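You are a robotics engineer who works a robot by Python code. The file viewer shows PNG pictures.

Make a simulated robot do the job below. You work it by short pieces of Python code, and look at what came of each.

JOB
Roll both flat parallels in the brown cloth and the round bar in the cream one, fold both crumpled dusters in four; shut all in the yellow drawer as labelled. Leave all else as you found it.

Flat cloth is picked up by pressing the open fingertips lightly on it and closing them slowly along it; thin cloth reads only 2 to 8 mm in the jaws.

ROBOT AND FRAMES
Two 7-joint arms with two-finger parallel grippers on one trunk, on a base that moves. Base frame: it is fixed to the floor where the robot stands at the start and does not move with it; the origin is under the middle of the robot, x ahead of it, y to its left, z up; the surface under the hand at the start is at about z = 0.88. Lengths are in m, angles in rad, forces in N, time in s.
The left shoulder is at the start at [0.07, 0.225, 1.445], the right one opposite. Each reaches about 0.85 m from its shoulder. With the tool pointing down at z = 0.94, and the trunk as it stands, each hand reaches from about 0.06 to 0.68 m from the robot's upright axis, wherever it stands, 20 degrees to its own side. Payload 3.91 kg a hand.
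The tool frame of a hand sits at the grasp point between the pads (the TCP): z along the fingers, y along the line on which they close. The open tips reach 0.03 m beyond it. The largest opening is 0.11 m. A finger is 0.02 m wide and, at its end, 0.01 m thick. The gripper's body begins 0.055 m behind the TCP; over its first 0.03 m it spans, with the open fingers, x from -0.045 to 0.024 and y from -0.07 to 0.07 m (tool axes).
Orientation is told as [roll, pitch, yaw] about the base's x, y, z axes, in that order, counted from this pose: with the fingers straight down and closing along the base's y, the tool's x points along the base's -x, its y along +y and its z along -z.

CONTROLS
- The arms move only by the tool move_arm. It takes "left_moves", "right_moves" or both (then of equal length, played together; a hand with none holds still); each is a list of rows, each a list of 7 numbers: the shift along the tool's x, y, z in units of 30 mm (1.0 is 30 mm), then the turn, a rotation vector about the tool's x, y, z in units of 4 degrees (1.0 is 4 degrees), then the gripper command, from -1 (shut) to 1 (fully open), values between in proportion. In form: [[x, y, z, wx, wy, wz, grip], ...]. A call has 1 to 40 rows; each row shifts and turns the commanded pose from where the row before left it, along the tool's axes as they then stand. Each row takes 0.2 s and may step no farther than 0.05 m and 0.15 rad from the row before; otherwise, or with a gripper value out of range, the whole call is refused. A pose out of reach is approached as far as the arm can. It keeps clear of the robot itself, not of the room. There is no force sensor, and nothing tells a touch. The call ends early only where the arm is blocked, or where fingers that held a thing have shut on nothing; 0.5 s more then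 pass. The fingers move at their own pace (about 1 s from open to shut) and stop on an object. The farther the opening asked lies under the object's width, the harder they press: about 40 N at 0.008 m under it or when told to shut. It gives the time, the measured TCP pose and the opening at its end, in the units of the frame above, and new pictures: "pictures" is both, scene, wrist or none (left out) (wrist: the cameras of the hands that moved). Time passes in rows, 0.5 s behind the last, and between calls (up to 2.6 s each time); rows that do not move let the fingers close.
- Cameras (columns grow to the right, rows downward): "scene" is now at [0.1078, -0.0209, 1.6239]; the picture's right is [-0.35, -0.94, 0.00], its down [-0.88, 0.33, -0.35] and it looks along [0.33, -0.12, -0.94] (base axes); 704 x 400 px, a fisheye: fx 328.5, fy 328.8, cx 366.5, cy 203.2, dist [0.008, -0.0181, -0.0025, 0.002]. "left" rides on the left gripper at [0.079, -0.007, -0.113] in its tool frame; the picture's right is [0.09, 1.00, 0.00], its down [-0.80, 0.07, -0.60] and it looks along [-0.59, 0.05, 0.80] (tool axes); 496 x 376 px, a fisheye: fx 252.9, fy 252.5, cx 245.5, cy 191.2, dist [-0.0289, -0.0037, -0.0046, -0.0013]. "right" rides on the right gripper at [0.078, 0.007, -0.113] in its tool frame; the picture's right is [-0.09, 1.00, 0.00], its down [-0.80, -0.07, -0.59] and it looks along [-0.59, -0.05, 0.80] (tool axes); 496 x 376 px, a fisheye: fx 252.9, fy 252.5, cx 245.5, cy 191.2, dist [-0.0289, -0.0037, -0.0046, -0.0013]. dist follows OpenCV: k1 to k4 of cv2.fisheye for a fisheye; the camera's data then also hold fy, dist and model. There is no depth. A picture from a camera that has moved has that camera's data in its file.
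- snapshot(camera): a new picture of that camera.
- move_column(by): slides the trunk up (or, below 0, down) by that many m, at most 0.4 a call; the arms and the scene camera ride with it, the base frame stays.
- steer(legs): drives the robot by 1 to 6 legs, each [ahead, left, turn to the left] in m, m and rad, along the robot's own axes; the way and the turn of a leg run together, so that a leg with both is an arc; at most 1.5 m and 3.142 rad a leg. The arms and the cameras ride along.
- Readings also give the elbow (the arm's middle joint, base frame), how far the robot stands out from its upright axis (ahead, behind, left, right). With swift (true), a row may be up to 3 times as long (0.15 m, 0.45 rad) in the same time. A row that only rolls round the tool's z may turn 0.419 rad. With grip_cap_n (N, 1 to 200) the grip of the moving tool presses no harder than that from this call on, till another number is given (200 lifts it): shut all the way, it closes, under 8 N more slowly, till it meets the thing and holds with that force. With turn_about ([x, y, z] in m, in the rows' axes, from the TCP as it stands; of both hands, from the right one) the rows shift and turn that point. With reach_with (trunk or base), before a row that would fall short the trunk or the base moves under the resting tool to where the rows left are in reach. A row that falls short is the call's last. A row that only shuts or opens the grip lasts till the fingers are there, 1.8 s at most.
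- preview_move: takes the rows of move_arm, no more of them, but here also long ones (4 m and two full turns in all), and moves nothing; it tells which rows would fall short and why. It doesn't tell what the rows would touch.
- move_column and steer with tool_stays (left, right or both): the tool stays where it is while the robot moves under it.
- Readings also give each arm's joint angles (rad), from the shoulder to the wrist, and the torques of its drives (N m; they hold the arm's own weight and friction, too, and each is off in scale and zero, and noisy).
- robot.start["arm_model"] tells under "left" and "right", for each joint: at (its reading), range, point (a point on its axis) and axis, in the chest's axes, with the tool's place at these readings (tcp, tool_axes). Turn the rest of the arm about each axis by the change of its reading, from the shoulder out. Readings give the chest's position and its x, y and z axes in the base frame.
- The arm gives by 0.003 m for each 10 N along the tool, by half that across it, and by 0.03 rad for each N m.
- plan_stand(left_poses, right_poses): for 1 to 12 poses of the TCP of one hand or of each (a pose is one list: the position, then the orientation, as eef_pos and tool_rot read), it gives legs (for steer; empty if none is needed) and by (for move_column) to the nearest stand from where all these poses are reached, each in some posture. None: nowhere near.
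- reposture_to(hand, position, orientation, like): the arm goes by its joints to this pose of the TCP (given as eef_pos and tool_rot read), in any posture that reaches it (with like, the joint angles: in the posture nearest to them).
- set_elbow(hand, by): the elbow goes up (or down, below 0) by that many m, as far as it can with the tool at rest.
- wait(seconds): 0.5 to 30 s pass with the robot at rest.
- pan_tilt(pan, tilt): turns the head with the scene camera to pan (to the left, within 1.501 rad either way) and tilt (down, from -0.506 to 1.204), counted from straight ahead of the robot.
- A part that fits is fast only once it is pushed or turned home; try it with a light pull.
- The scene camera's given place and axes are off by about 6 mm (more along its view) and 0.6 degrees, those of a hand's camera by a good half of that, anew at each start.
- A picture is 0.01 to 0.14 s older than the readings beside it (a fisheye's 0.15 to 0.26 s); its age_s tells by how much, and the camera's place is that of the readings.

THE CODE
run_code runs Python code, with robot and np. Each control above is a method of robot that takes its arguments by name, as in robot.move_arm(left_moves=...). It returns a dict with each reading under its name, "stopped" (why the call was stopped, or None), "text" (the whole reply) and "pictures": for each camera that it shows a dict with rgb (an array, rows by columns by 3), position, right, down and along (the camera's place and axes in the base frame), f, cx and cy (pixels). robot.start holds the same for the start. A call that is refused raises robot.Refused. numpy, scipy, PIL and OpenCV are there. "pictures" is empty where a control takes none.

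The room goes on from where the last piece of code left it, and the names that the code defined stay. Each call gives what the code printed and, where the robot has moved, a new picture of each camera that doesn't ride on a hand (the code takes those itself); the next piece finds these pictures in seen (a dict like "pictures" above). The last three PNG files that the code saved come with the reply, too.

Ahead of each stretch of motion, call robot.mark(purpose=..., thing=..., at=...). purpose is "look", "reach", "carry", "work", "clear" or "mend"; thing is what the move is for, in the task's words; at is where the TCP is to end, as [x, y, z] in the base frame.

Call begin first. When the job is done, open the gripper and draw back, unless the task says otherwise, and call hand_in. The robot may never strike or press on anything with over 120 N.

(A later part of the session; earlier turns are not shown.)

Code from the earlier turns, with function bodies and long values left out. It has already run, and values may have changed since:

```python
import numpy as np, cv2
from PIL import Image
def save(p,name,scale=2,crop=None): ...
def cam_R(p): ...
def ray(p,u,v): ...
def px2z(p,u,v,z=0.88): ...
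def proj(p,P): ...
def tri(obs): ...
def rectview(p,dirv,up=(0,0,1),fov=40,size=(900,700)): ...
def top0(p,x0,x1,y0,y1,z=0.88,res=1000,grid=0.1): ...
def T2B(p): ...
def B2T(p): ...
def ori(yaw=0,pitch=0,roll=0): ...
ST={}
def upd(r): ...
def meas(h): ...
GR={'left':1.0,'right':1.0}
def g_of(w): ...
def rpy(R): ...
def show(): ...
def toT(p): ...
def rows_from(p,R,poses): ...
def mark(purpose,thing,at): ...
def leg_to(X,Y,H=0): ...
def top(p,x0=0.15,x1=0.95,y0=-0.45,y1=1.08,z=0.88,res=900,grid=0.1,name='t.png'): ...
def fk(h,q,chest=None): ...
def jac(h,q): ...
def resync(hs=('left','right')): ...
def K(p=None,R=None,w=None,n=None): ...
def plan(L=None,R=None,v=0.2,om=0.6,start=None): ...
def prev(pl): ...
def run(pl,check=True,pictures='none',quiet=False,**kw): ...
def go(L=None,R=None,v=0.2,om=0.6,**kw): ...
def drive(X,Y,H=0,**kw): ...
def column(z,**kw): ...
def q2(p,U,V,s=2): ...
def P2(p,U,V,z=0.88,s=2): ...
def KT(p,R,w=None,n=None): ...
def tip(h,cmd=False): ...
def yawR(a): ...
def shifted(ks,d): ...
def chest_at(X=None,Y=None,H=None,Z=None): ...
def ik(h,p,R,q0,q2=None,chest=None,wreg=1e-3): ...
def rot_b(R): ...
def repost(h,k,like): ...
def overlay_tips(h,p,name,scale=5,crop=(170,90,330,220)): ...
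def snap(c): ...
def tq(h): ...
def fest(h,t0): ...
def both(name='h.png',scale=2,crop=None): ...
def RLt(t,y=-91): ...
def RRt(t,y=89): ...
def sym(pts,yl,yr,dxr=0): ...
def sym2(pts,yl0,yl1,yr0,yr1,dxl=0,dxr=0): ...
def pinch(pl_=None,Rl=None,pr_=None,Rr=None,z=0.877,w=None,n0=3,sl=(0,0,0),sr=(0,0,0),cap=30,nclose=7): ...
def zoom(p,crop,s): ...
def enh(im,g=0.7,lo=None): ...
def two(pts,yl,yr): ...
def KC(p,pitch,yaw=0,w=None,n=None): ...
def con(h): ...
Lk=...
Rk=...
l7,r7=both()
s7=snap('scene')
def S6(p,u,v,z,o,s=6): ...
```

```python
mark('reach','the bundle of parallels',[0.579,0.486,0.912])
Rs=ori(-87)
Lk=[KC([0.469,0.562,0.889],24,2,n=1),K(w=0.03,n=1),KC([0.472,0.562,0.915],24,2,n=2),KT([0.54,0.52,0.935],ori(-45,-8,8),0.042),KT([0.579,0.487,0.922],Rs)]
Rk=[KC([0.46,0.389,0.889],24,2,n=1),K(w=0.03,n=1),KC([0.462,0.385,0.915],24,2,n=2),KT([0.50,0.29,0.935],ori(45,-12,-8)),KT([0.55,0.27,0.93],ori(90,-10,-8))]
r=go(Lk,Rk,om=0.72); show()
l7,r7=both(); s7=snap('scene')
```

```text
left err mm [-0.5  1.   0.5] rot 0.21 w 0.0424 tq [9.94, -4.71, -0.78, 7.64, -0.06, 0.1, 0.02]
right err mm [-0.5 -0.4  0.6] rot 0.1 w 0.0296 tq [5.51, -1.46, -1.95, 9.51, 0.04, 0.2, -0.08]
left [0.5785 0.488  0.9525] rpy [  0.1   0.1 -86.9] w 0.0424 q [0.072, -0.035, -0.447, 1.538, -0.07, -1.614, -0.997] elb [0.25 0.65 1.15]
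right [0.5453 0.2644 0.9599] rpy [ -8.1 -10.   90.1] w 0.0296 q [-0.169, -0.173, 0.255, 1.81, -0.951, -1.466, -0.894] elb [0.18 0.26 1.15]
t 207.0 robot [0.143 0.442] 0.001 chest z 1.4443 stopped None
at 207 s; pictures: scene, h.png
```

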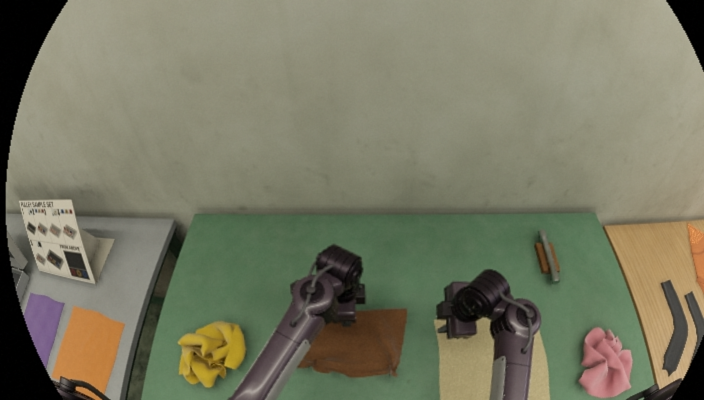

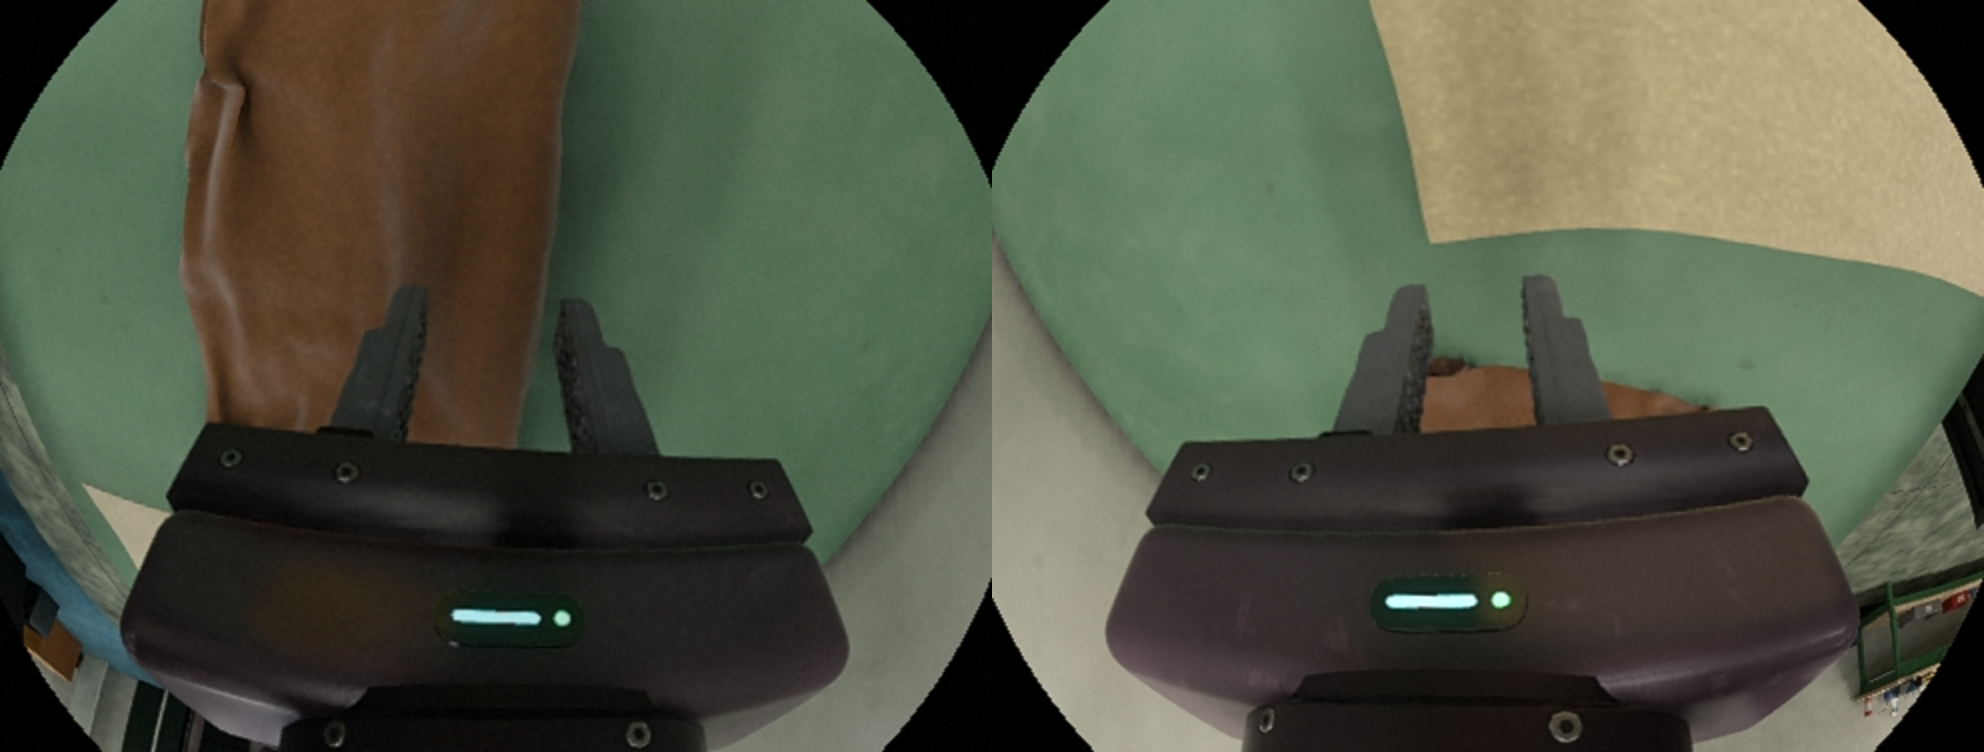

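```python
print([P2(l7,u,v,z) for u,v,z in[(546,290,0.89),(546,290,0.903),(560,130,0.89),(520,430,0.89),(410,200,0.903),(450,200,0.903)]])
r=go([KT([0.577,0.4855,0.915],Rs,0.054,n=1),KT([0.577,0.4855,0.886],Rs,n=3),KT([0.578,0.4855,0.886],Rs,0.033,n=4),KT([0.578,0.4855,0.8815],Rs,n=2),K(w=0.0,n=1),K(n=1)],grip_cap_n=80)
print(tip('left')); l8=snap('left')
mark('work','the bundle of parallels, to turn the tail under',[0.47,0.485,0.912])
r=go([KT([0.579,0.4855,0.899],Rs,n=3)]); l9=snap('left')
Image.fromarray(np.hstack([zoom(l8,(0,0,496,376),2),zoom(l9,(0,0,496,376),2)])).save('h.png'); s7=snap('scene'); save(s7,'a.png',6,(260,280,460,390))
```

```text
[array([0.5996, 0.4859, 0.89  ]), array([0.5971, 0.4917, 0.903 ]), array([0.593 , 0.5477, 0.89  ]), array([0.6021, 0.4145, 0.89  ]), array([0.5466, 0.5185, 0.903 ]), array([0.5598, 0.5199, 0.903 ])]
left err mm [1.8 0.8 3.1] rot 0.43 w 0.027 tq [6.03, -4.99, -2.19, 5.15, -0.39, -0.55, 0.0]
[0.57992371 0.48614795 0.88460075]
left err mm [-1.   0.5  0.2] rot 0.17 w 0.027 tq [11.97, -5.91, -1.02, 10.42, 0.07, 0.08, 0.08]
at 213 s; pictures: scene, h.png, a.png
```

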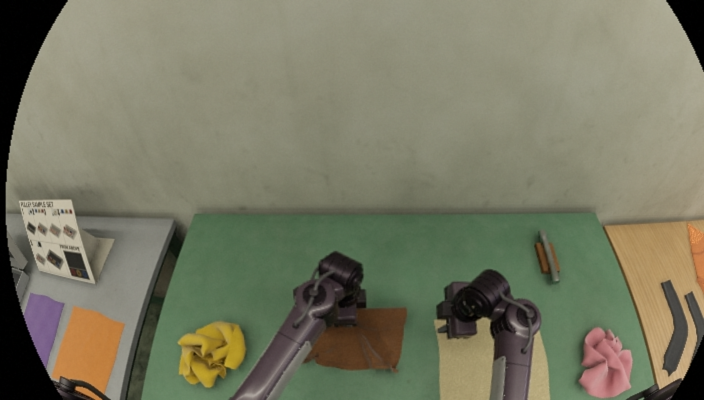

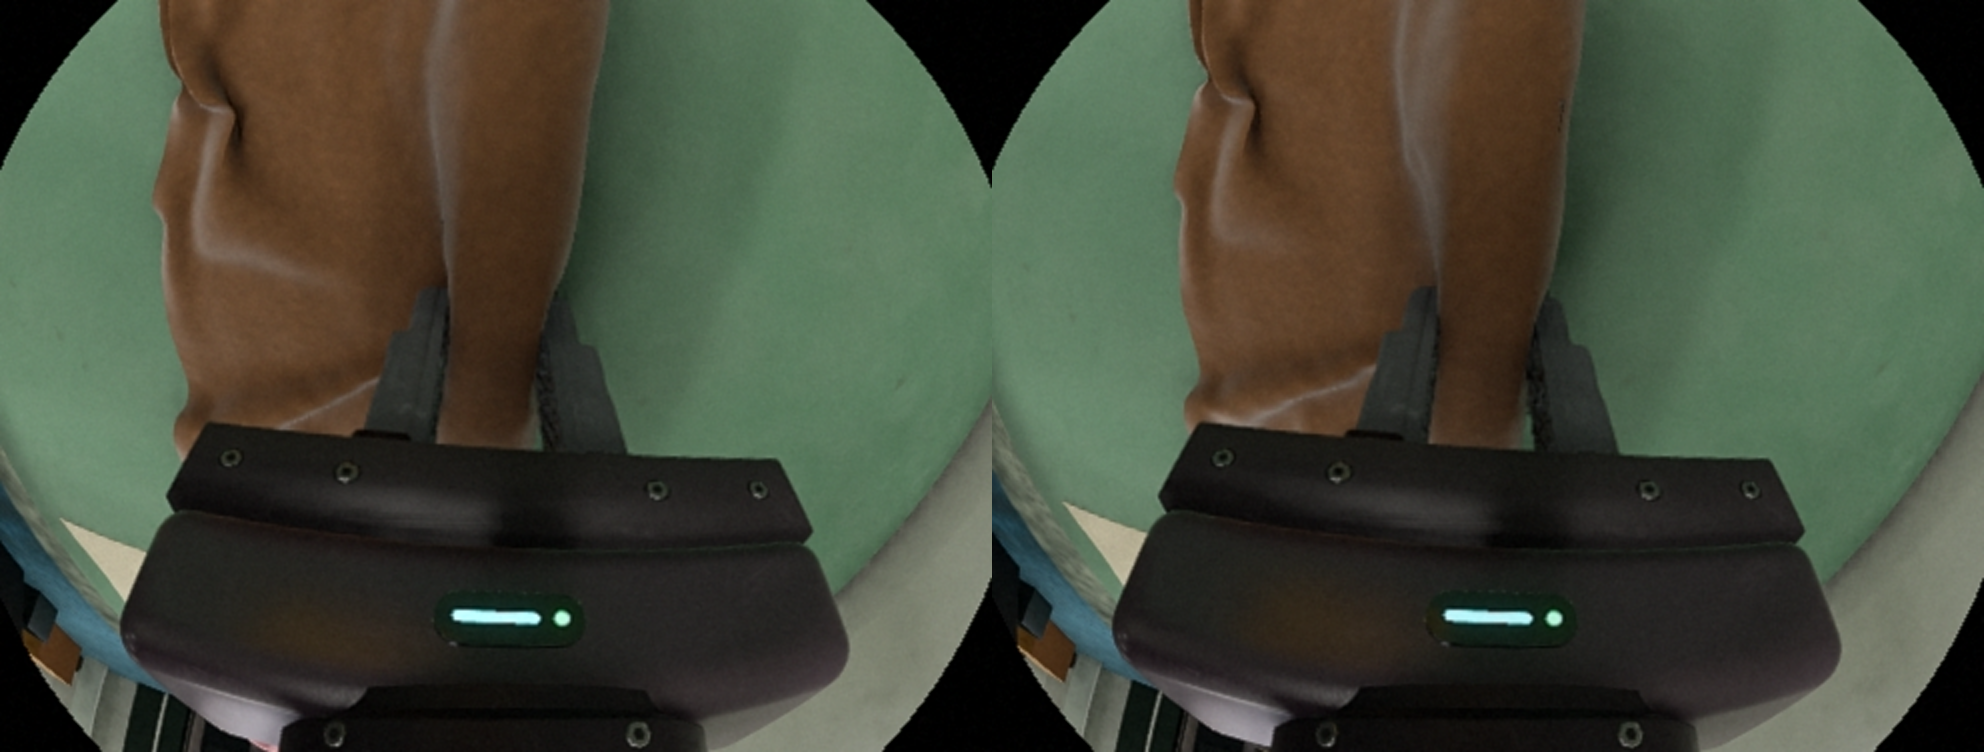

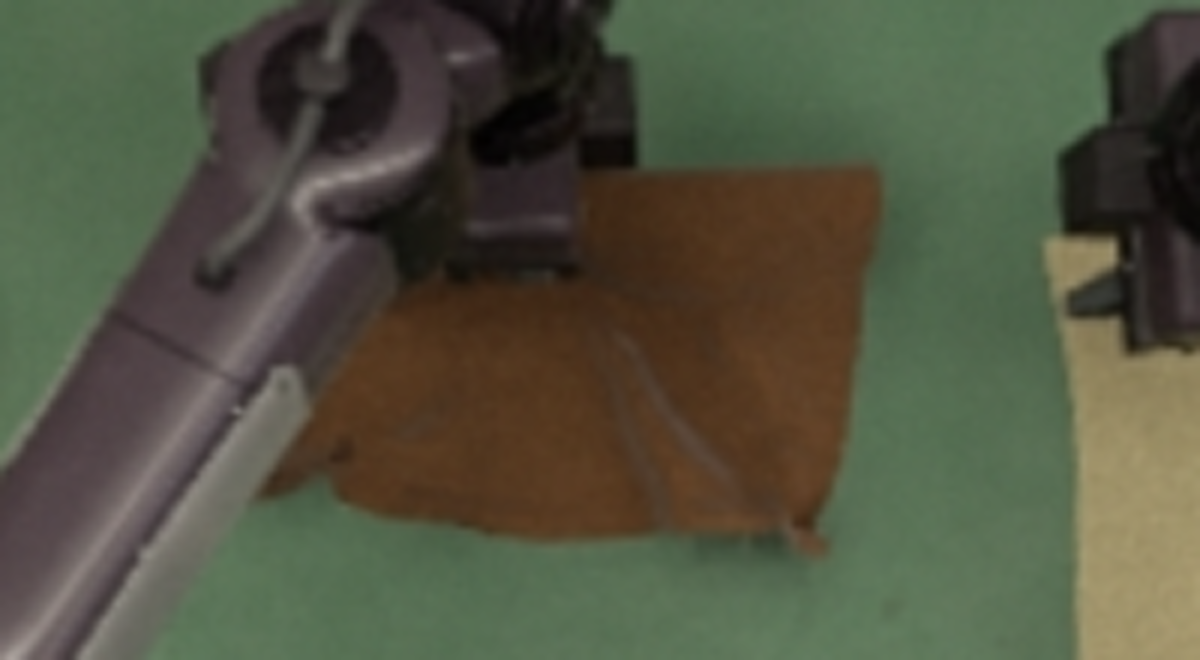

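```python
Lk=[KT([0.59,0.4855,0.94],ori(-87,0,8),n=3),KT([0.605,0.4855,1.0],ori(-87,0,20),n=4)]
L2=[KT([0.565,0.487,0.96],ori(-88,0,14),n=3),KT([0.505,0.49,0.912],ori(-89,0,5),n=4),KT([0.478,0.492,0.893],ori(-90),n=3)]
print(prev(plan(Lk+L2)))
r=go(Lk); show(); l7,r7=both()
```

```text
every row is in reach
left err mm [-1.8  1.2  0.7] rot 0.32 w 0.027 tq [11.83, -4.81, 2.39, 10.57, 0.35, 0.53, 0.0]
left [0.5929 0.4862 1.0289] rpy [ 20.   -0.3 -87.1] w 0.027 q [0.106, 0.225, -0.7, 1.852, -0.003, -1.529, -0.789] elb [0.26 0.72 1.15]
right [0.5458 0.2649 0.9598] rpy [ -8.1 -10.   90.1] w 0.0296 q [-0.171, -0.173, 0.255, 1.81, -0.951, -1.466, -0.894] elb [0.18 0.26 1.15]
t 214.8 robot [0.143 0.442] 0.001 chest z 1.4442 stopped None
at 215 s; pictures: scene, h.png
```

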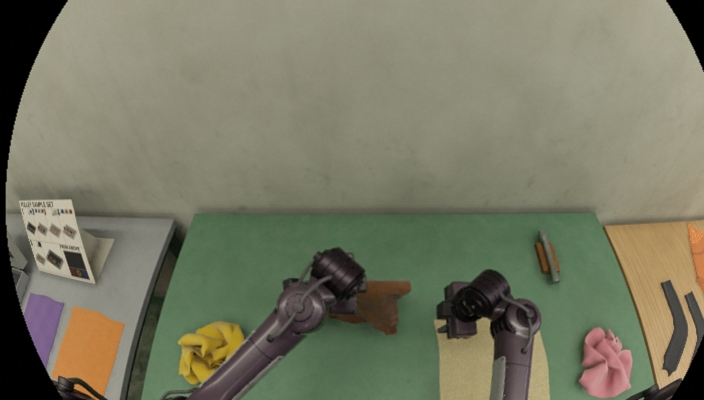

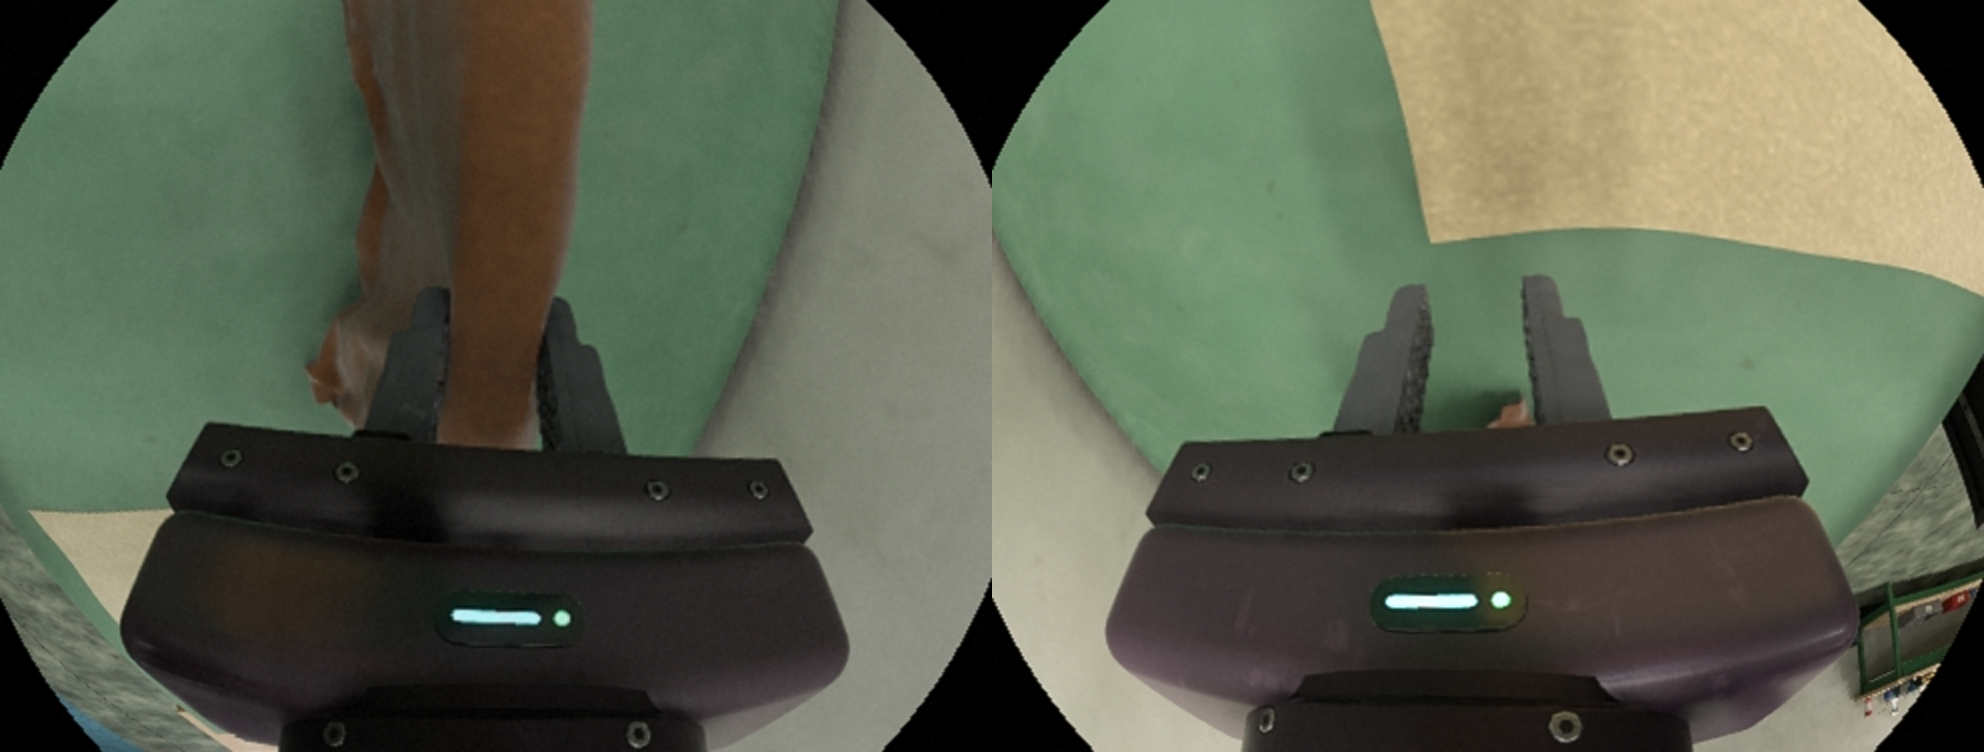

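```python
Lk=[KT([0.612,0.4855,1.03],ori(-87,0,25),n=3),K(n=1),KT([0.595,0.486,1.0],ori(-87,0,21),n=2),KT([0.555,0.487,0.96],ori(-88,0,14),n=2),KT([0.495,0.49,0.912],ori(-89,0,5),n=4),KT([0.465,0.492,0.893],ori(-90),n=3)]
r=go(Lk); show(); l7,r7=both(); s7=snap('scene')
```

```text
left err mm [-1.2  1.   0.5] rot 0.29 w 0.027 tq [7.08, -4.85, -0.76, 10.25, 0.02, -0.05, 0.03]
left [0.4638 0.493  0.9235] rpy [  0.2   0.  -90.2] w 0.027 q [-0.208, 0.148, -0.585, 1.784, -0.093, -1.525, -0.88] elb [0.17 0.7  1.15]
right [0.5456 0.2646 0.9598] rpy [ -8.1 -10.   90.1] w 0.0296 q [-0.168, -0.171, 0.255, 1.808, -0.949, -1.466, -0.894] elb [0.18 0.26 1.15]
t 221.1 robot [0.143 0.442] 0.001 chest z 1.4443 stopped None
at 221 s; pictures: scene, h.png
```

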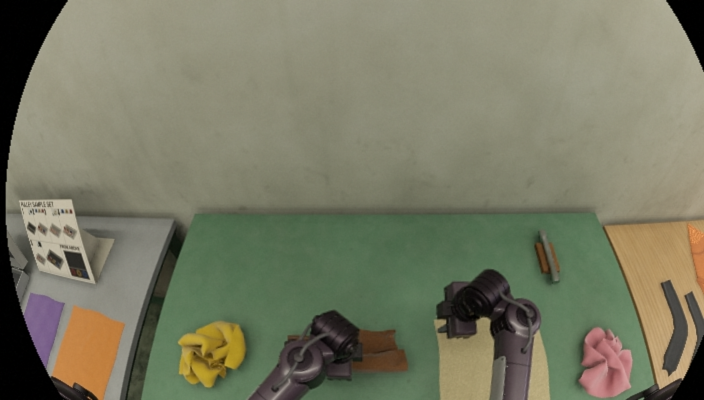

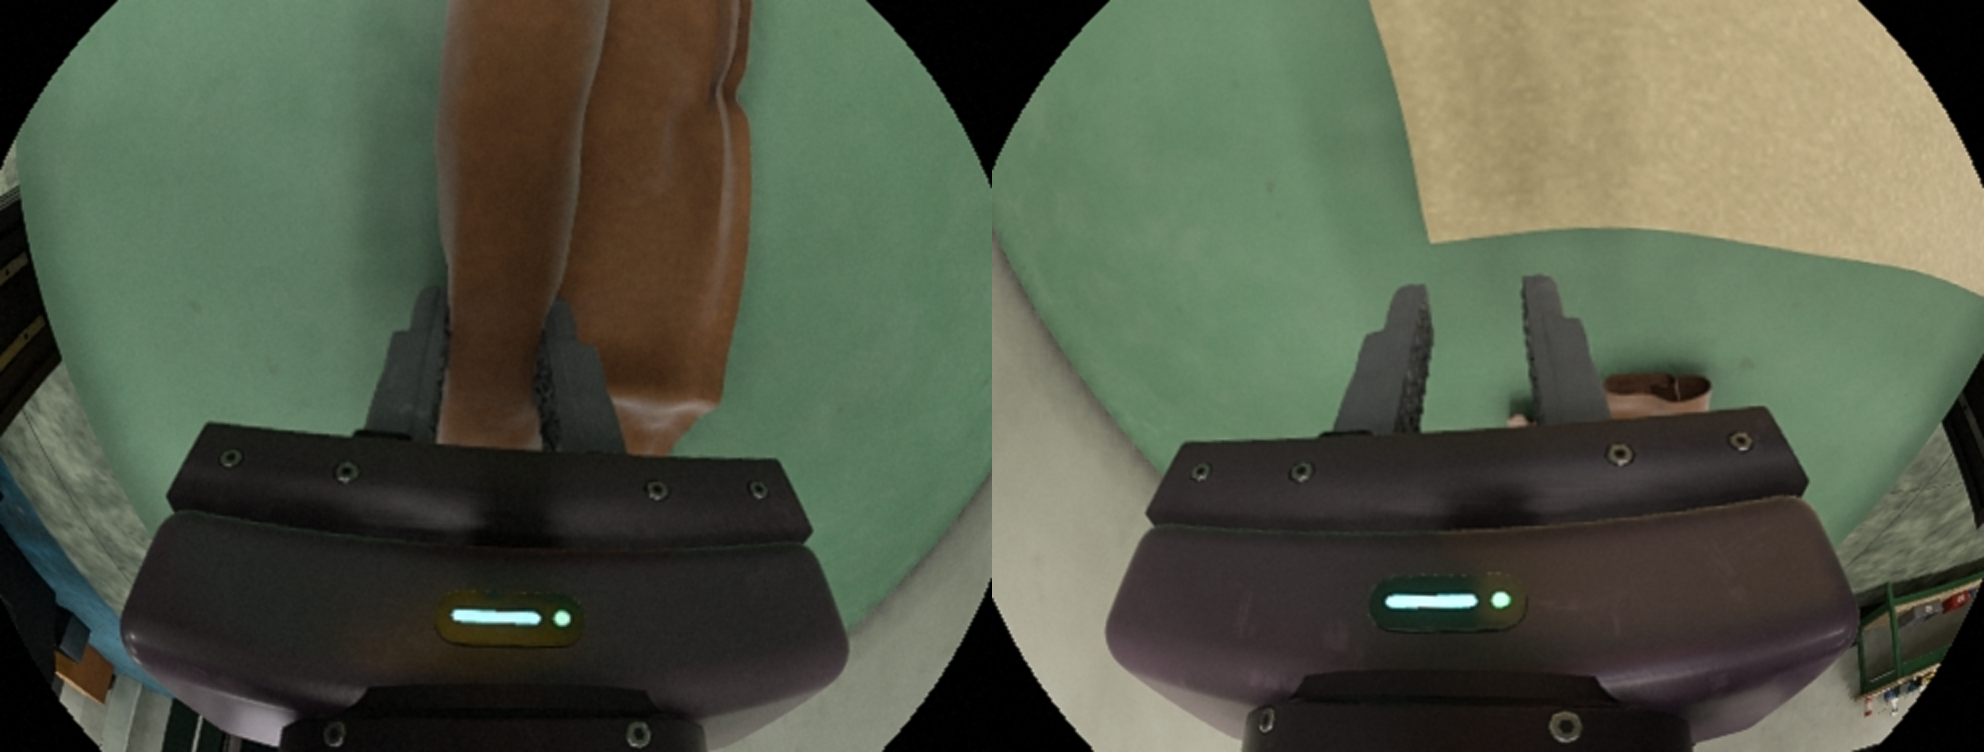

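```python
Lk=[KT([0.464,0.492,0.885],ori(-90),n=2),K(w=0.045,n=1),KT([0.466,0.494,0.922],ori(-90),n=3),KT([0.52,0.555,0.93],ori(-45,-8,8),0.028),KC([0.545,0.575,0.90],22,0)]
Rk=[K(n=2),K(n=1),KT([0.55,0.28,0.93],ori(75,-12,-8),n=3),KT([0.55,0.35,0.925],ori(35,-16,-6)),KC([0.545,0.397,0.90],22,0)]
mark('reach','the tail of the brown cloth',[0.545,0.575,0.912])
r=go(Lk,Rk,om=0.72); show(); l7,r7=both(); s7=snap('scene')
```

```text
left err mm [-1.4  0.9  0.4] rot 0.16 w 0.0281 tq [4.68, -2.83, -2.27, 7.8, -0.08, 0.31, 0.02]
right err mm [ 0.2 -0.1  0.2] rot 0.43 w 0.0296 tq [4.84, -2.96, 1.49, 10.75, 0.1, 0.32, -0.13]
left [0.5407 0.5759 0.9316] rpy [ -0.1 -22.1   0.1] w 0.0281 q [-0.356, -0.026, -0.339, 1.833, 0.522, -1.065, -0.229] elb [0.13 0.65 1.16]
right [0.5423 0.3969 0.9314] rpy [ -0.3 -22.3  -0.1] w 0.0296 q [-0.065, 0.225, -0.838, 1.71, 0.559, -1.194, 0.319] elb [0.21 0.17 1.15]
t 226.2 robot [0.143 0.442] 0.001 chest z 1.4443 stopped None
at 226 s; pictures: scene, h.png
```

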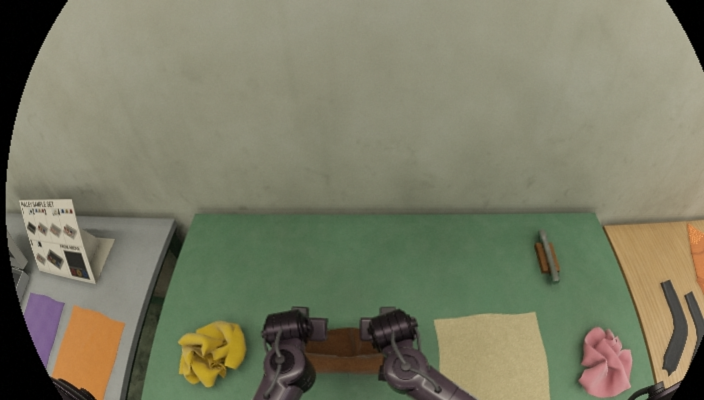

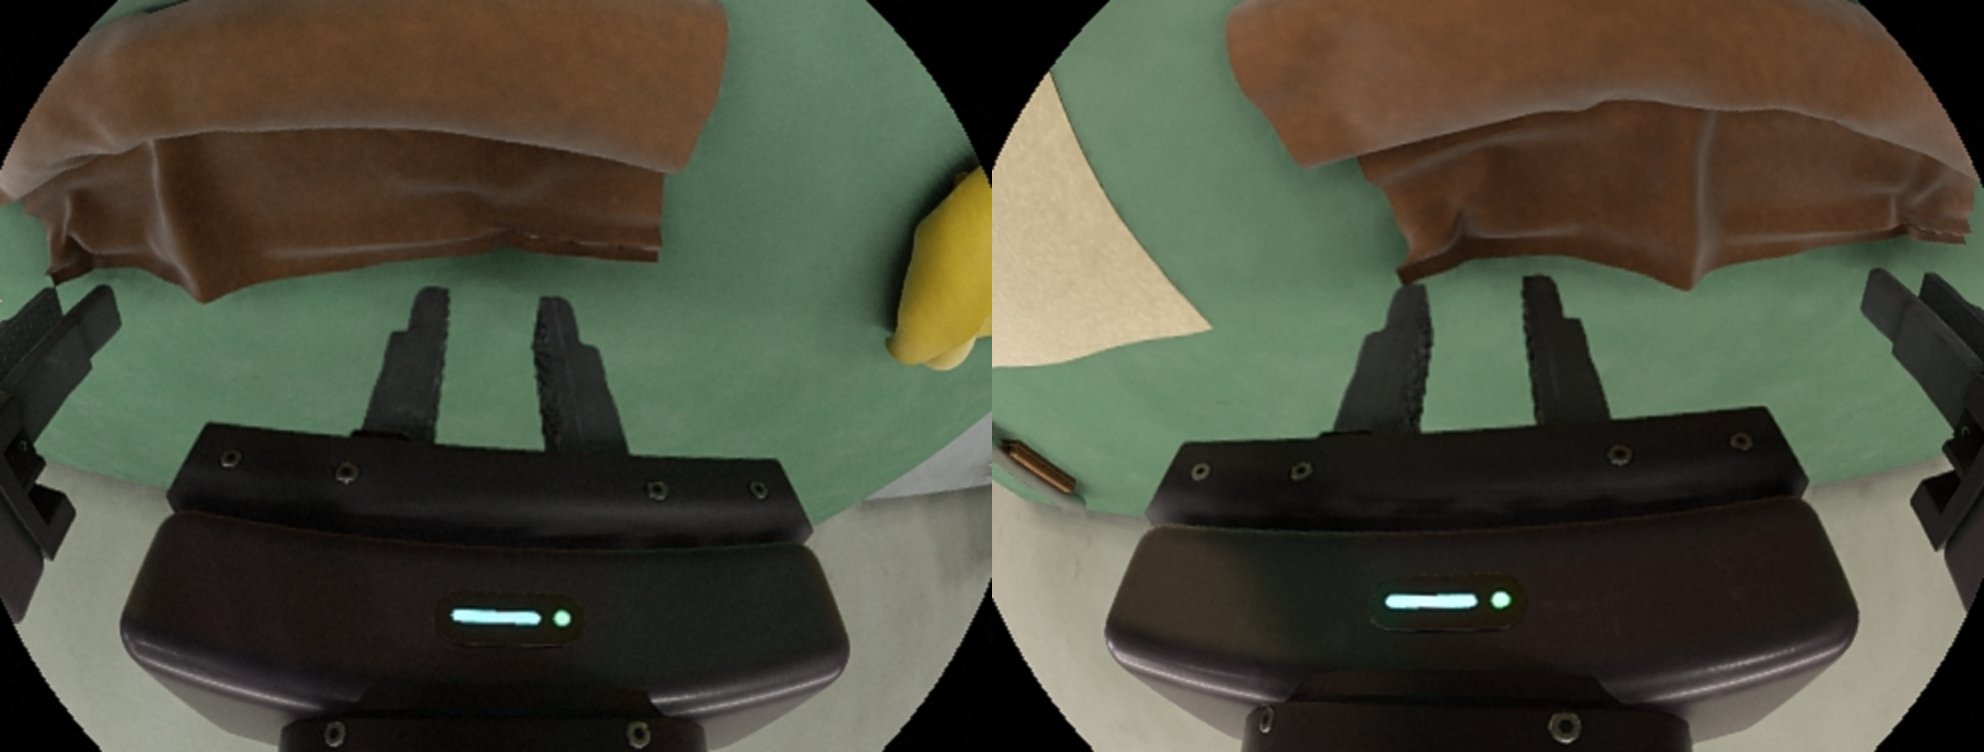

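```python
for z in(0.89,0.903): print(z,[P2(l7,u,v,z) for u,v in[(350,127),(560,145),(680,172),(200,132)]],[P2(r7,u,v,z) for u,v in[(315,166),(500,125),(640,100)]])
print(tri([q2(l7,205,301),q2(r7,696,289)]), tri([q2(l7,680,172),q2(r7,978,178)]))
print([P2(l7,u,v,0.88) for u,v in[(657,261),(560,252),(490,249),(400,260),(300,280)]],[P2(r7,u,v,0.88) for u,v in[(410,283),(480,258),(540,255),(620,262)]])
save(s7,'a.png',6,(260,300,460,400))
print([S6(s7,u,v,0.9,(260,300)) for u,v in[(500,330),(500,440)]])
```

```text
0.89 [array([0.4903, 0.5331, 0.89  ]), array([0.4922, 0.5881, 0.89  ]), array([0.4942, 0.6227, 0.89  ]), array([0.4881, 0.4872, 0.89  ])] [array([0.4992, 0.3558, 0.89  ]), array([0.4941, 0.407 , 0.89  ]), array([0.4873, 0.4433, 0.89  ])]
0.903 [array([0.483 , 0.5371, 0.903 ]), array([0.4847, 0.5859, 0.903 ]), array([0.4865, 0.6167, 0.903 ]), array([0.4811, 0.4962, 0.903 ])] [array([0.4911, 0.3614, 0.903 ]), array([0.4866, 0.4068, 0.903 ]), array([0.4806, 0.439 , 0.903 ])]
(array([0.55436076, 0.47026185, 0.89875442]), [array([0.1, 0. ]), array([-0.1, -0. ])]) (array([0.50404074, 0.63118495, 0.87145215]), [array([ 0.3, -1.5]), array([-0.1,  1. ])])
[array([0.5386, 0.6321, 0.88  ]), array([0.5402, 0.5973, 0.88  ]), array([0.5419, 0.5736, 0.88  ]), array([0.55  , 0.5425, 0.88  ]), array([0.5626, 0.5024, 0.88  ])] [array([0.5629, 0.3698, 0.88  ]), array([0.5532, 0.3967, 0.88  ]), array([0.5539, 0.4177, 0.88  ]), array([0.5596, 0.4472, 0.88  ])]
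[array([0.4768, 0.496 , 0.9   ]), array([0.4327, 0.4949, 0.9   ])]
at 226 s; pictures: a.png
```

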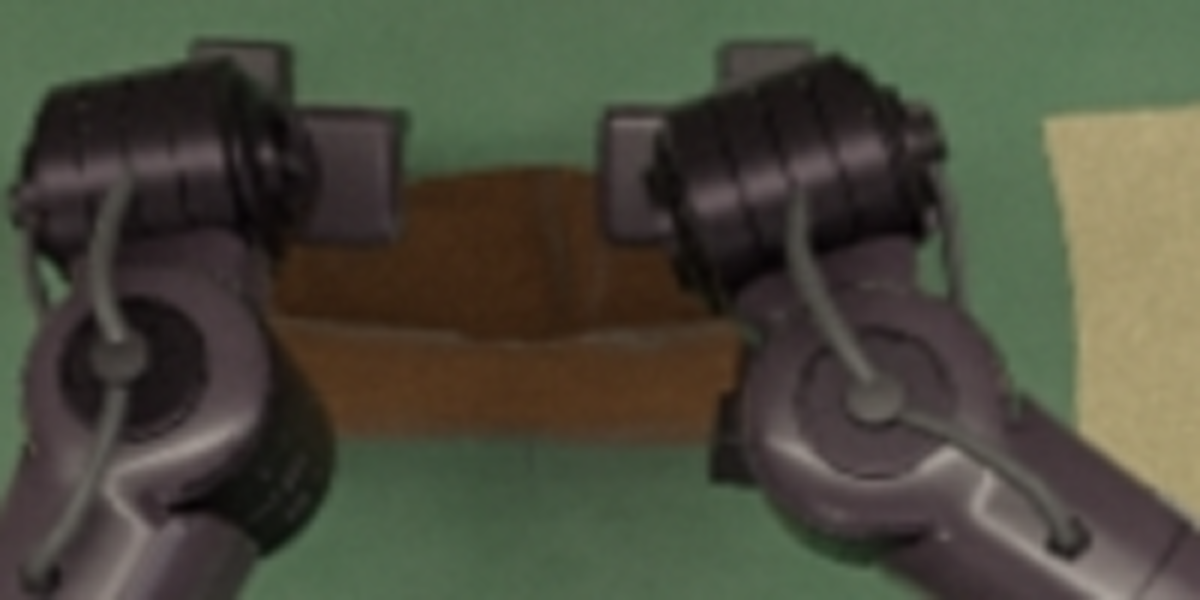

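```python
Lk=[KC([0.535,0.575,0.8765],22,0,n=4),K(n=1),KC([0.535,0.571,0.8765],22,0,0.0,n=7),K(n=1)]
Rk=[KC([0.545,0.397,0.8765],22,0,n=4),K(n=1),KC([0.545,0.401,0.8765],22,0,0.0,n=7),K(n=1)]
r=go(Lk,Rk,grip_cap_n=30); print(con('left'),con('right'))
l7,r7=both(scale=3,crop=(110,20,380,220))
```

```text
left err mm [0.6 0.7 4.9] rot 0.82 w 0.0117 tq [3.85, -2.41, -1.84, 7.07, 0.18, 0.44, -0.01]
OFF stopped in row 9 (right hand): the held thing left the tool; the commanded pose is now the measured one
[0.53584475 0.57137686 0.88144241] [0.54676152 0.39868023 0.88121908]
at 231 s; pictures: scene, h.png
```

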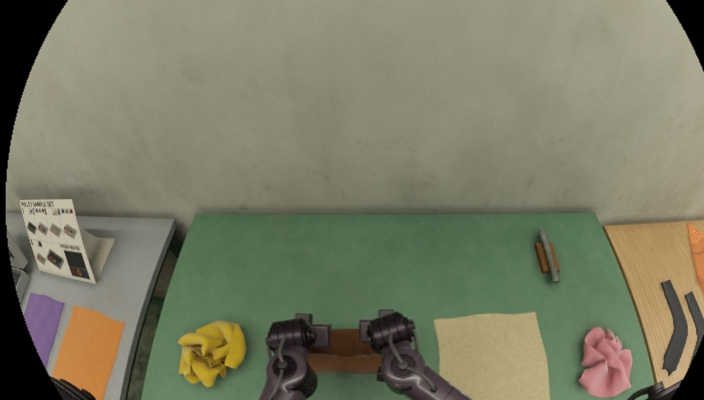

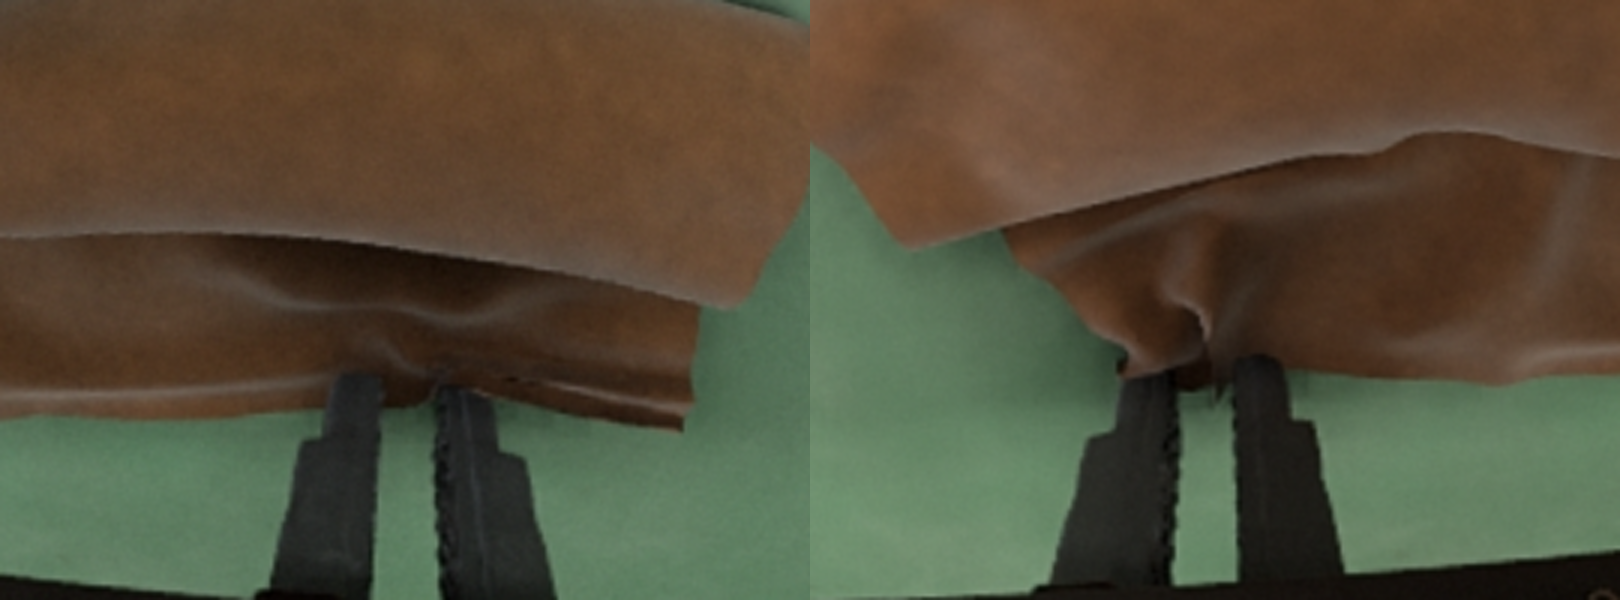

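```python
for h in GR: GR[h]=g_of(ST[h+'_width'])
r=go([KC([0.535,0.571,0.877],22,0,n=2),K(w=0.0,n=2),K(n=1)],[KC([0.546,0.399,0.877],22,0,n=2),K(w=0.0,n=2),K(n=1)]); print(con('left'),con('right'))
l7,r7=both(scale=3,crop=(110,20,380,220))
```

```text
left err mm [ 0.6 -2.4  4.3] rot 0.43 w 0.0013 tq [0.96, -0.88, -0.23, 3.36, 0.72, -0.31, 0.0]
right err mm [0.2 0.8 4.2] rot 0.7 w 0.0016 tq [2.39, -2.16, 1.02, 5.44, -0.03, -0.13, -0.11]
[0.5357965  0.56849883 0.88133425] [0.5464631  0.40001217 0.88124154]
at 232 s; pictures: scene, h.png
```

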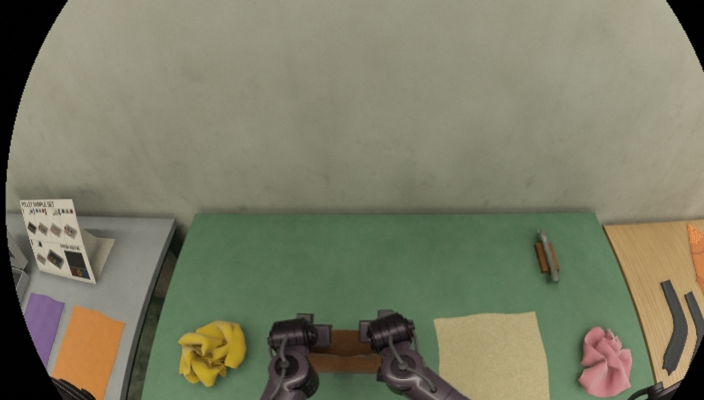

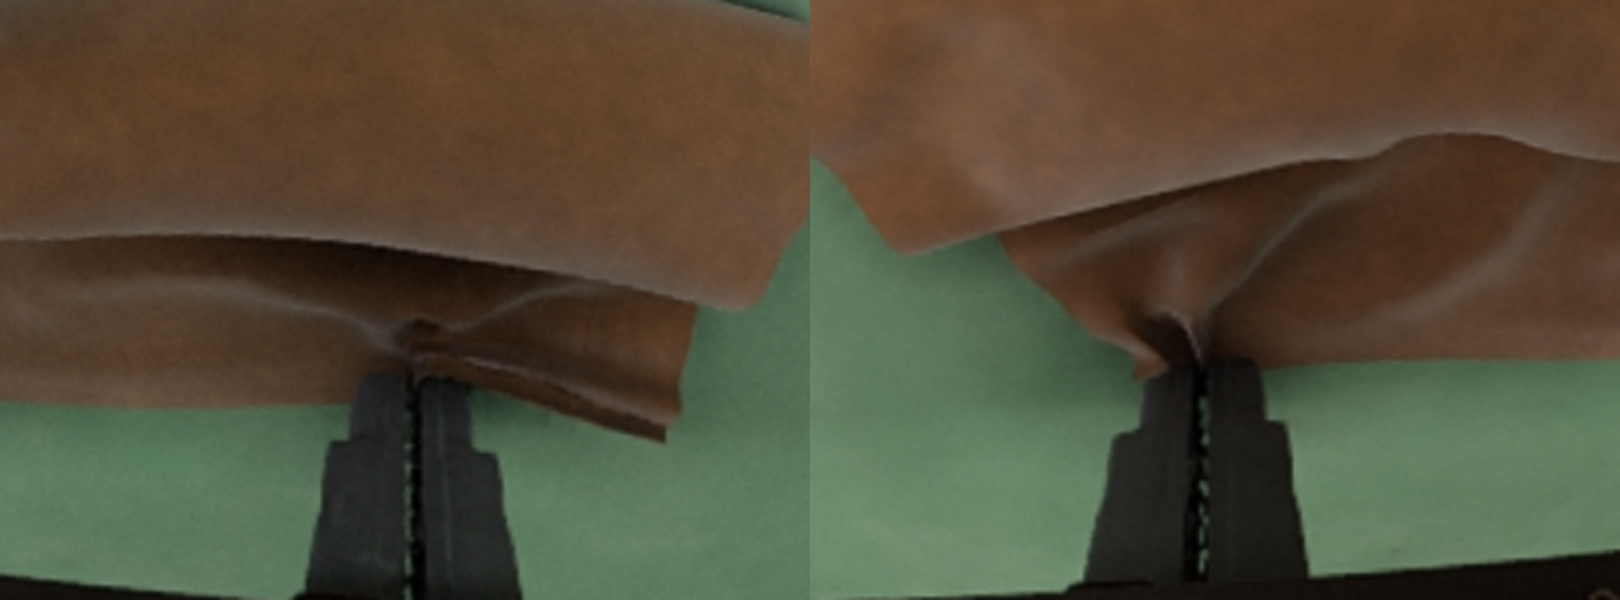

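```python
mark('work','the tail of the brown cloth over the bundle',[0.447,0.568,0.945])
Lk=[KC([0.524,0.568,0.91],24,0,n=2),KC([0.485,0.568,0.935],27,0,n=3),KC([0.459,0.568,0.929],27,0,n=2),KC([0.447,0.568,0.915],27,0,n=2)]
Rk=[KC([0.532,0.402,0.914],24,0,n=2),KC([0.486,0.402,0.942],27,0,n=3),KC([0.454,0.402,0.933],27,0,n=2),KC([0.440,0.402,0.913],27,0,n=2)]
r=go(Lk,Rk); show(); l7,r7=both(); s7=snap('scene'); save(s7,'a.png',6,(260,300,460,400))
```

```text
left err mm [-0.3 -0.2 -0.7] rot 0.23 w 0.0013 tq [-0.35, -2.16, -2.1, 7.65, -0.02, 0.42, 0.05]
right err mm [-1.3  0.8 -0.6] rot 0.2 w 0.0016 tq [2.07, -1.47, 1.08, 9.09, 0.28, 0.28, -0.03]
left [0.4411 0.5678 0.9451] rpy [ -0.  -27.   -0.2] w 0.0013 q [-0.686, 0.103, -0.478, 2.059, 0.609, -0.838, -0.187] elb [0.04 0.69 1.2 ]
right [0.4331 0.4028 0.9432] rpy [ -0.1 -27.    0.2] w 0.0016 q [0.003, 0.449, -1.368, 1.888, 1.077, -1.143, 0.335] elb [0.22 0.11 1.17]
t 235.3 robot [0.143 0.442] 0.001 chest z 1.4443 stopped None
at 235 s; pictures: scene, h.png, a.png
```

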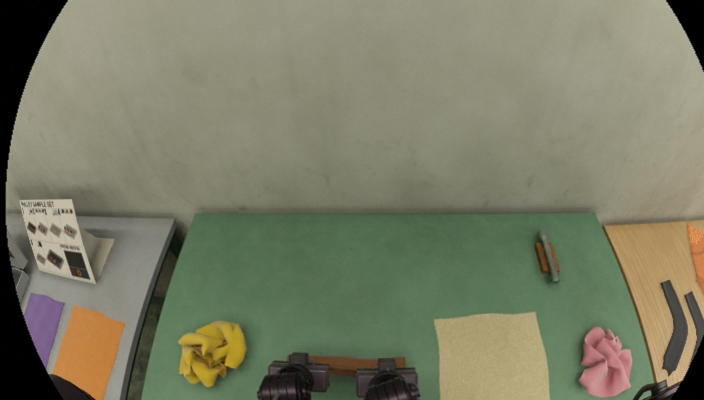

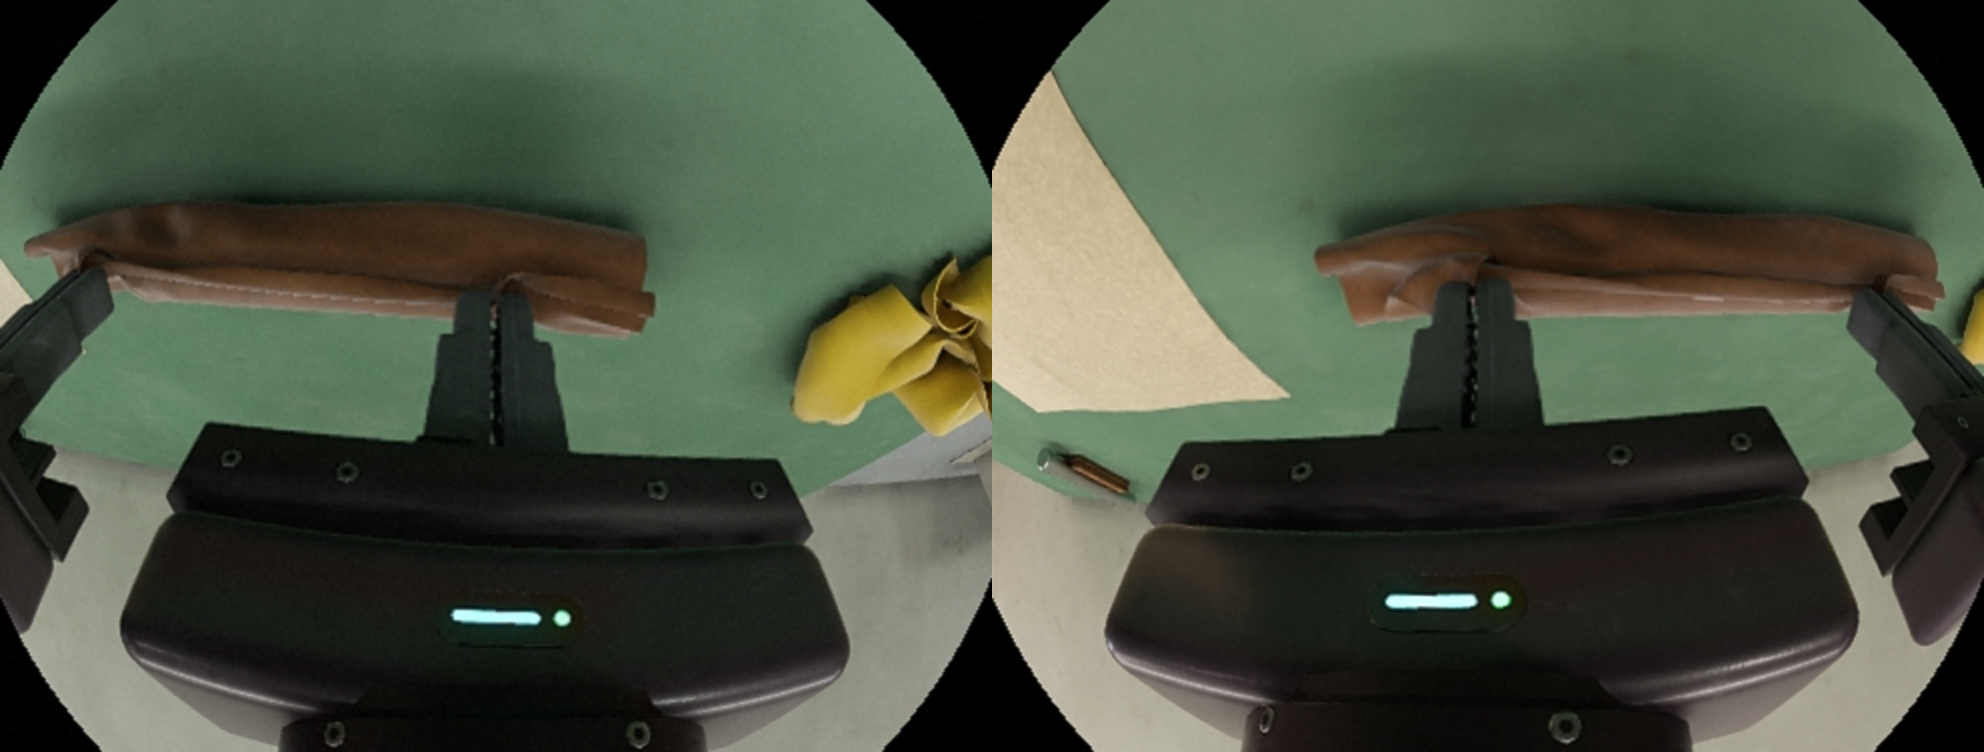

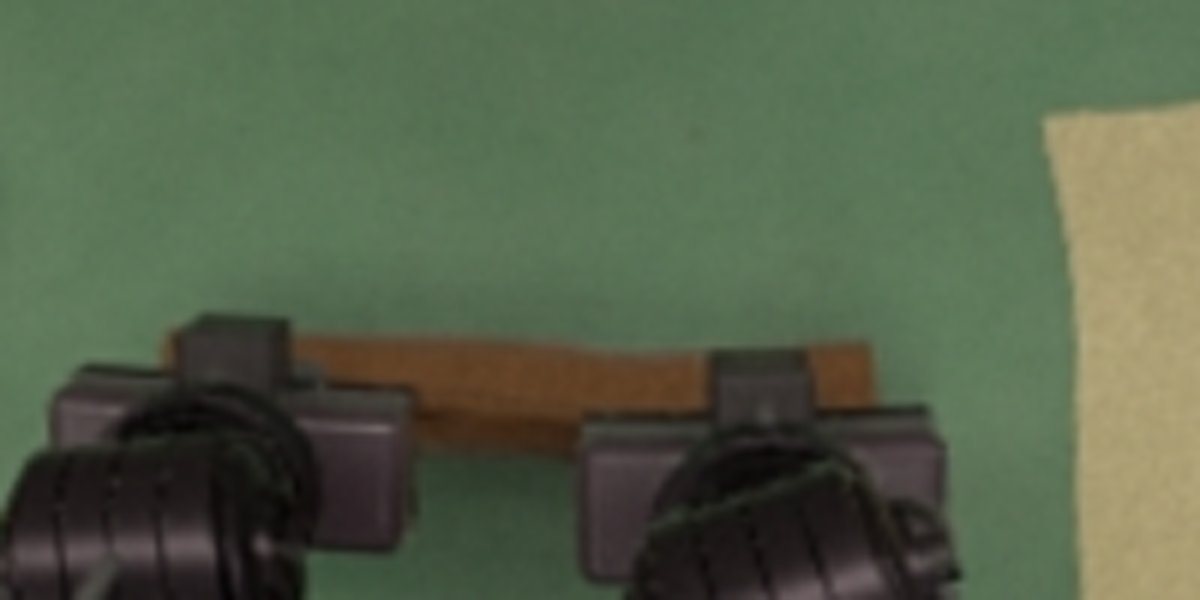

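```python
Lk=[KC([0.443,0.568,0.912],27,0,n=1),K(w=0.008,n=1),KC([0.428,0.568,0.899],27,0,n=3),KC([0.415,0.572,0.905],27,0,0.02,n=2),KC([0.43,0.62,0.95],25,0,0.03,n=3)]
Rk=[KC([0.437,0.402,0.909],27,0,n=1),K(w=0.008,n=1),KC([0.425,0.402,0.897],27,0,n=3),KC([0.413,0.398,0.905],27,0,0.02,n=2),KC([0.43,0.33,0.95],25,0,0.03,n=3)]
mark('clear','the rolled parallels',[0.425,0.62,0.98])
r=go(Lk,Rk); show(); l7,r7=both(); s7=snap('scene'); save(s7,'a.png',6,(260,300,460,400))
```

```text
left err mm [-0.3  0.6 -0.9] rot 0.41 w 0.0299 tq [-1.0, -0.9, -1.68, 7.73, 0.04, 0.51, 0.01]
right err mm [-1.2  0.1 -0.1] rot 0.26 w 0.0304 tq [1.85, 3.16, 2.07, 9.93, 0.2, 0.47, -0.05]
left [0.4252 0.6206 0.9801] rpy [ -0.1 -25.3  -0.2] w 0.0299 q [-0.822, 0.185, -0.309, 2.25, 0.412, -0.946, -0.075] elb [0.01 0.72 1.23]
right [0.4243 0.3301 0.9809] rpy [  0.1 -25.2  -0.2] w 0.0304 q [-0.124, 0.723, -1.208, 2.164, 0.908, -1.178, 0.421] elb [0.19 0.03 1.21]
t 239.1 robot [0.143 0.442] 0.001 chest z 1.4445 stopped None
at 239 s; pictures: scene, h.png, a.png
```

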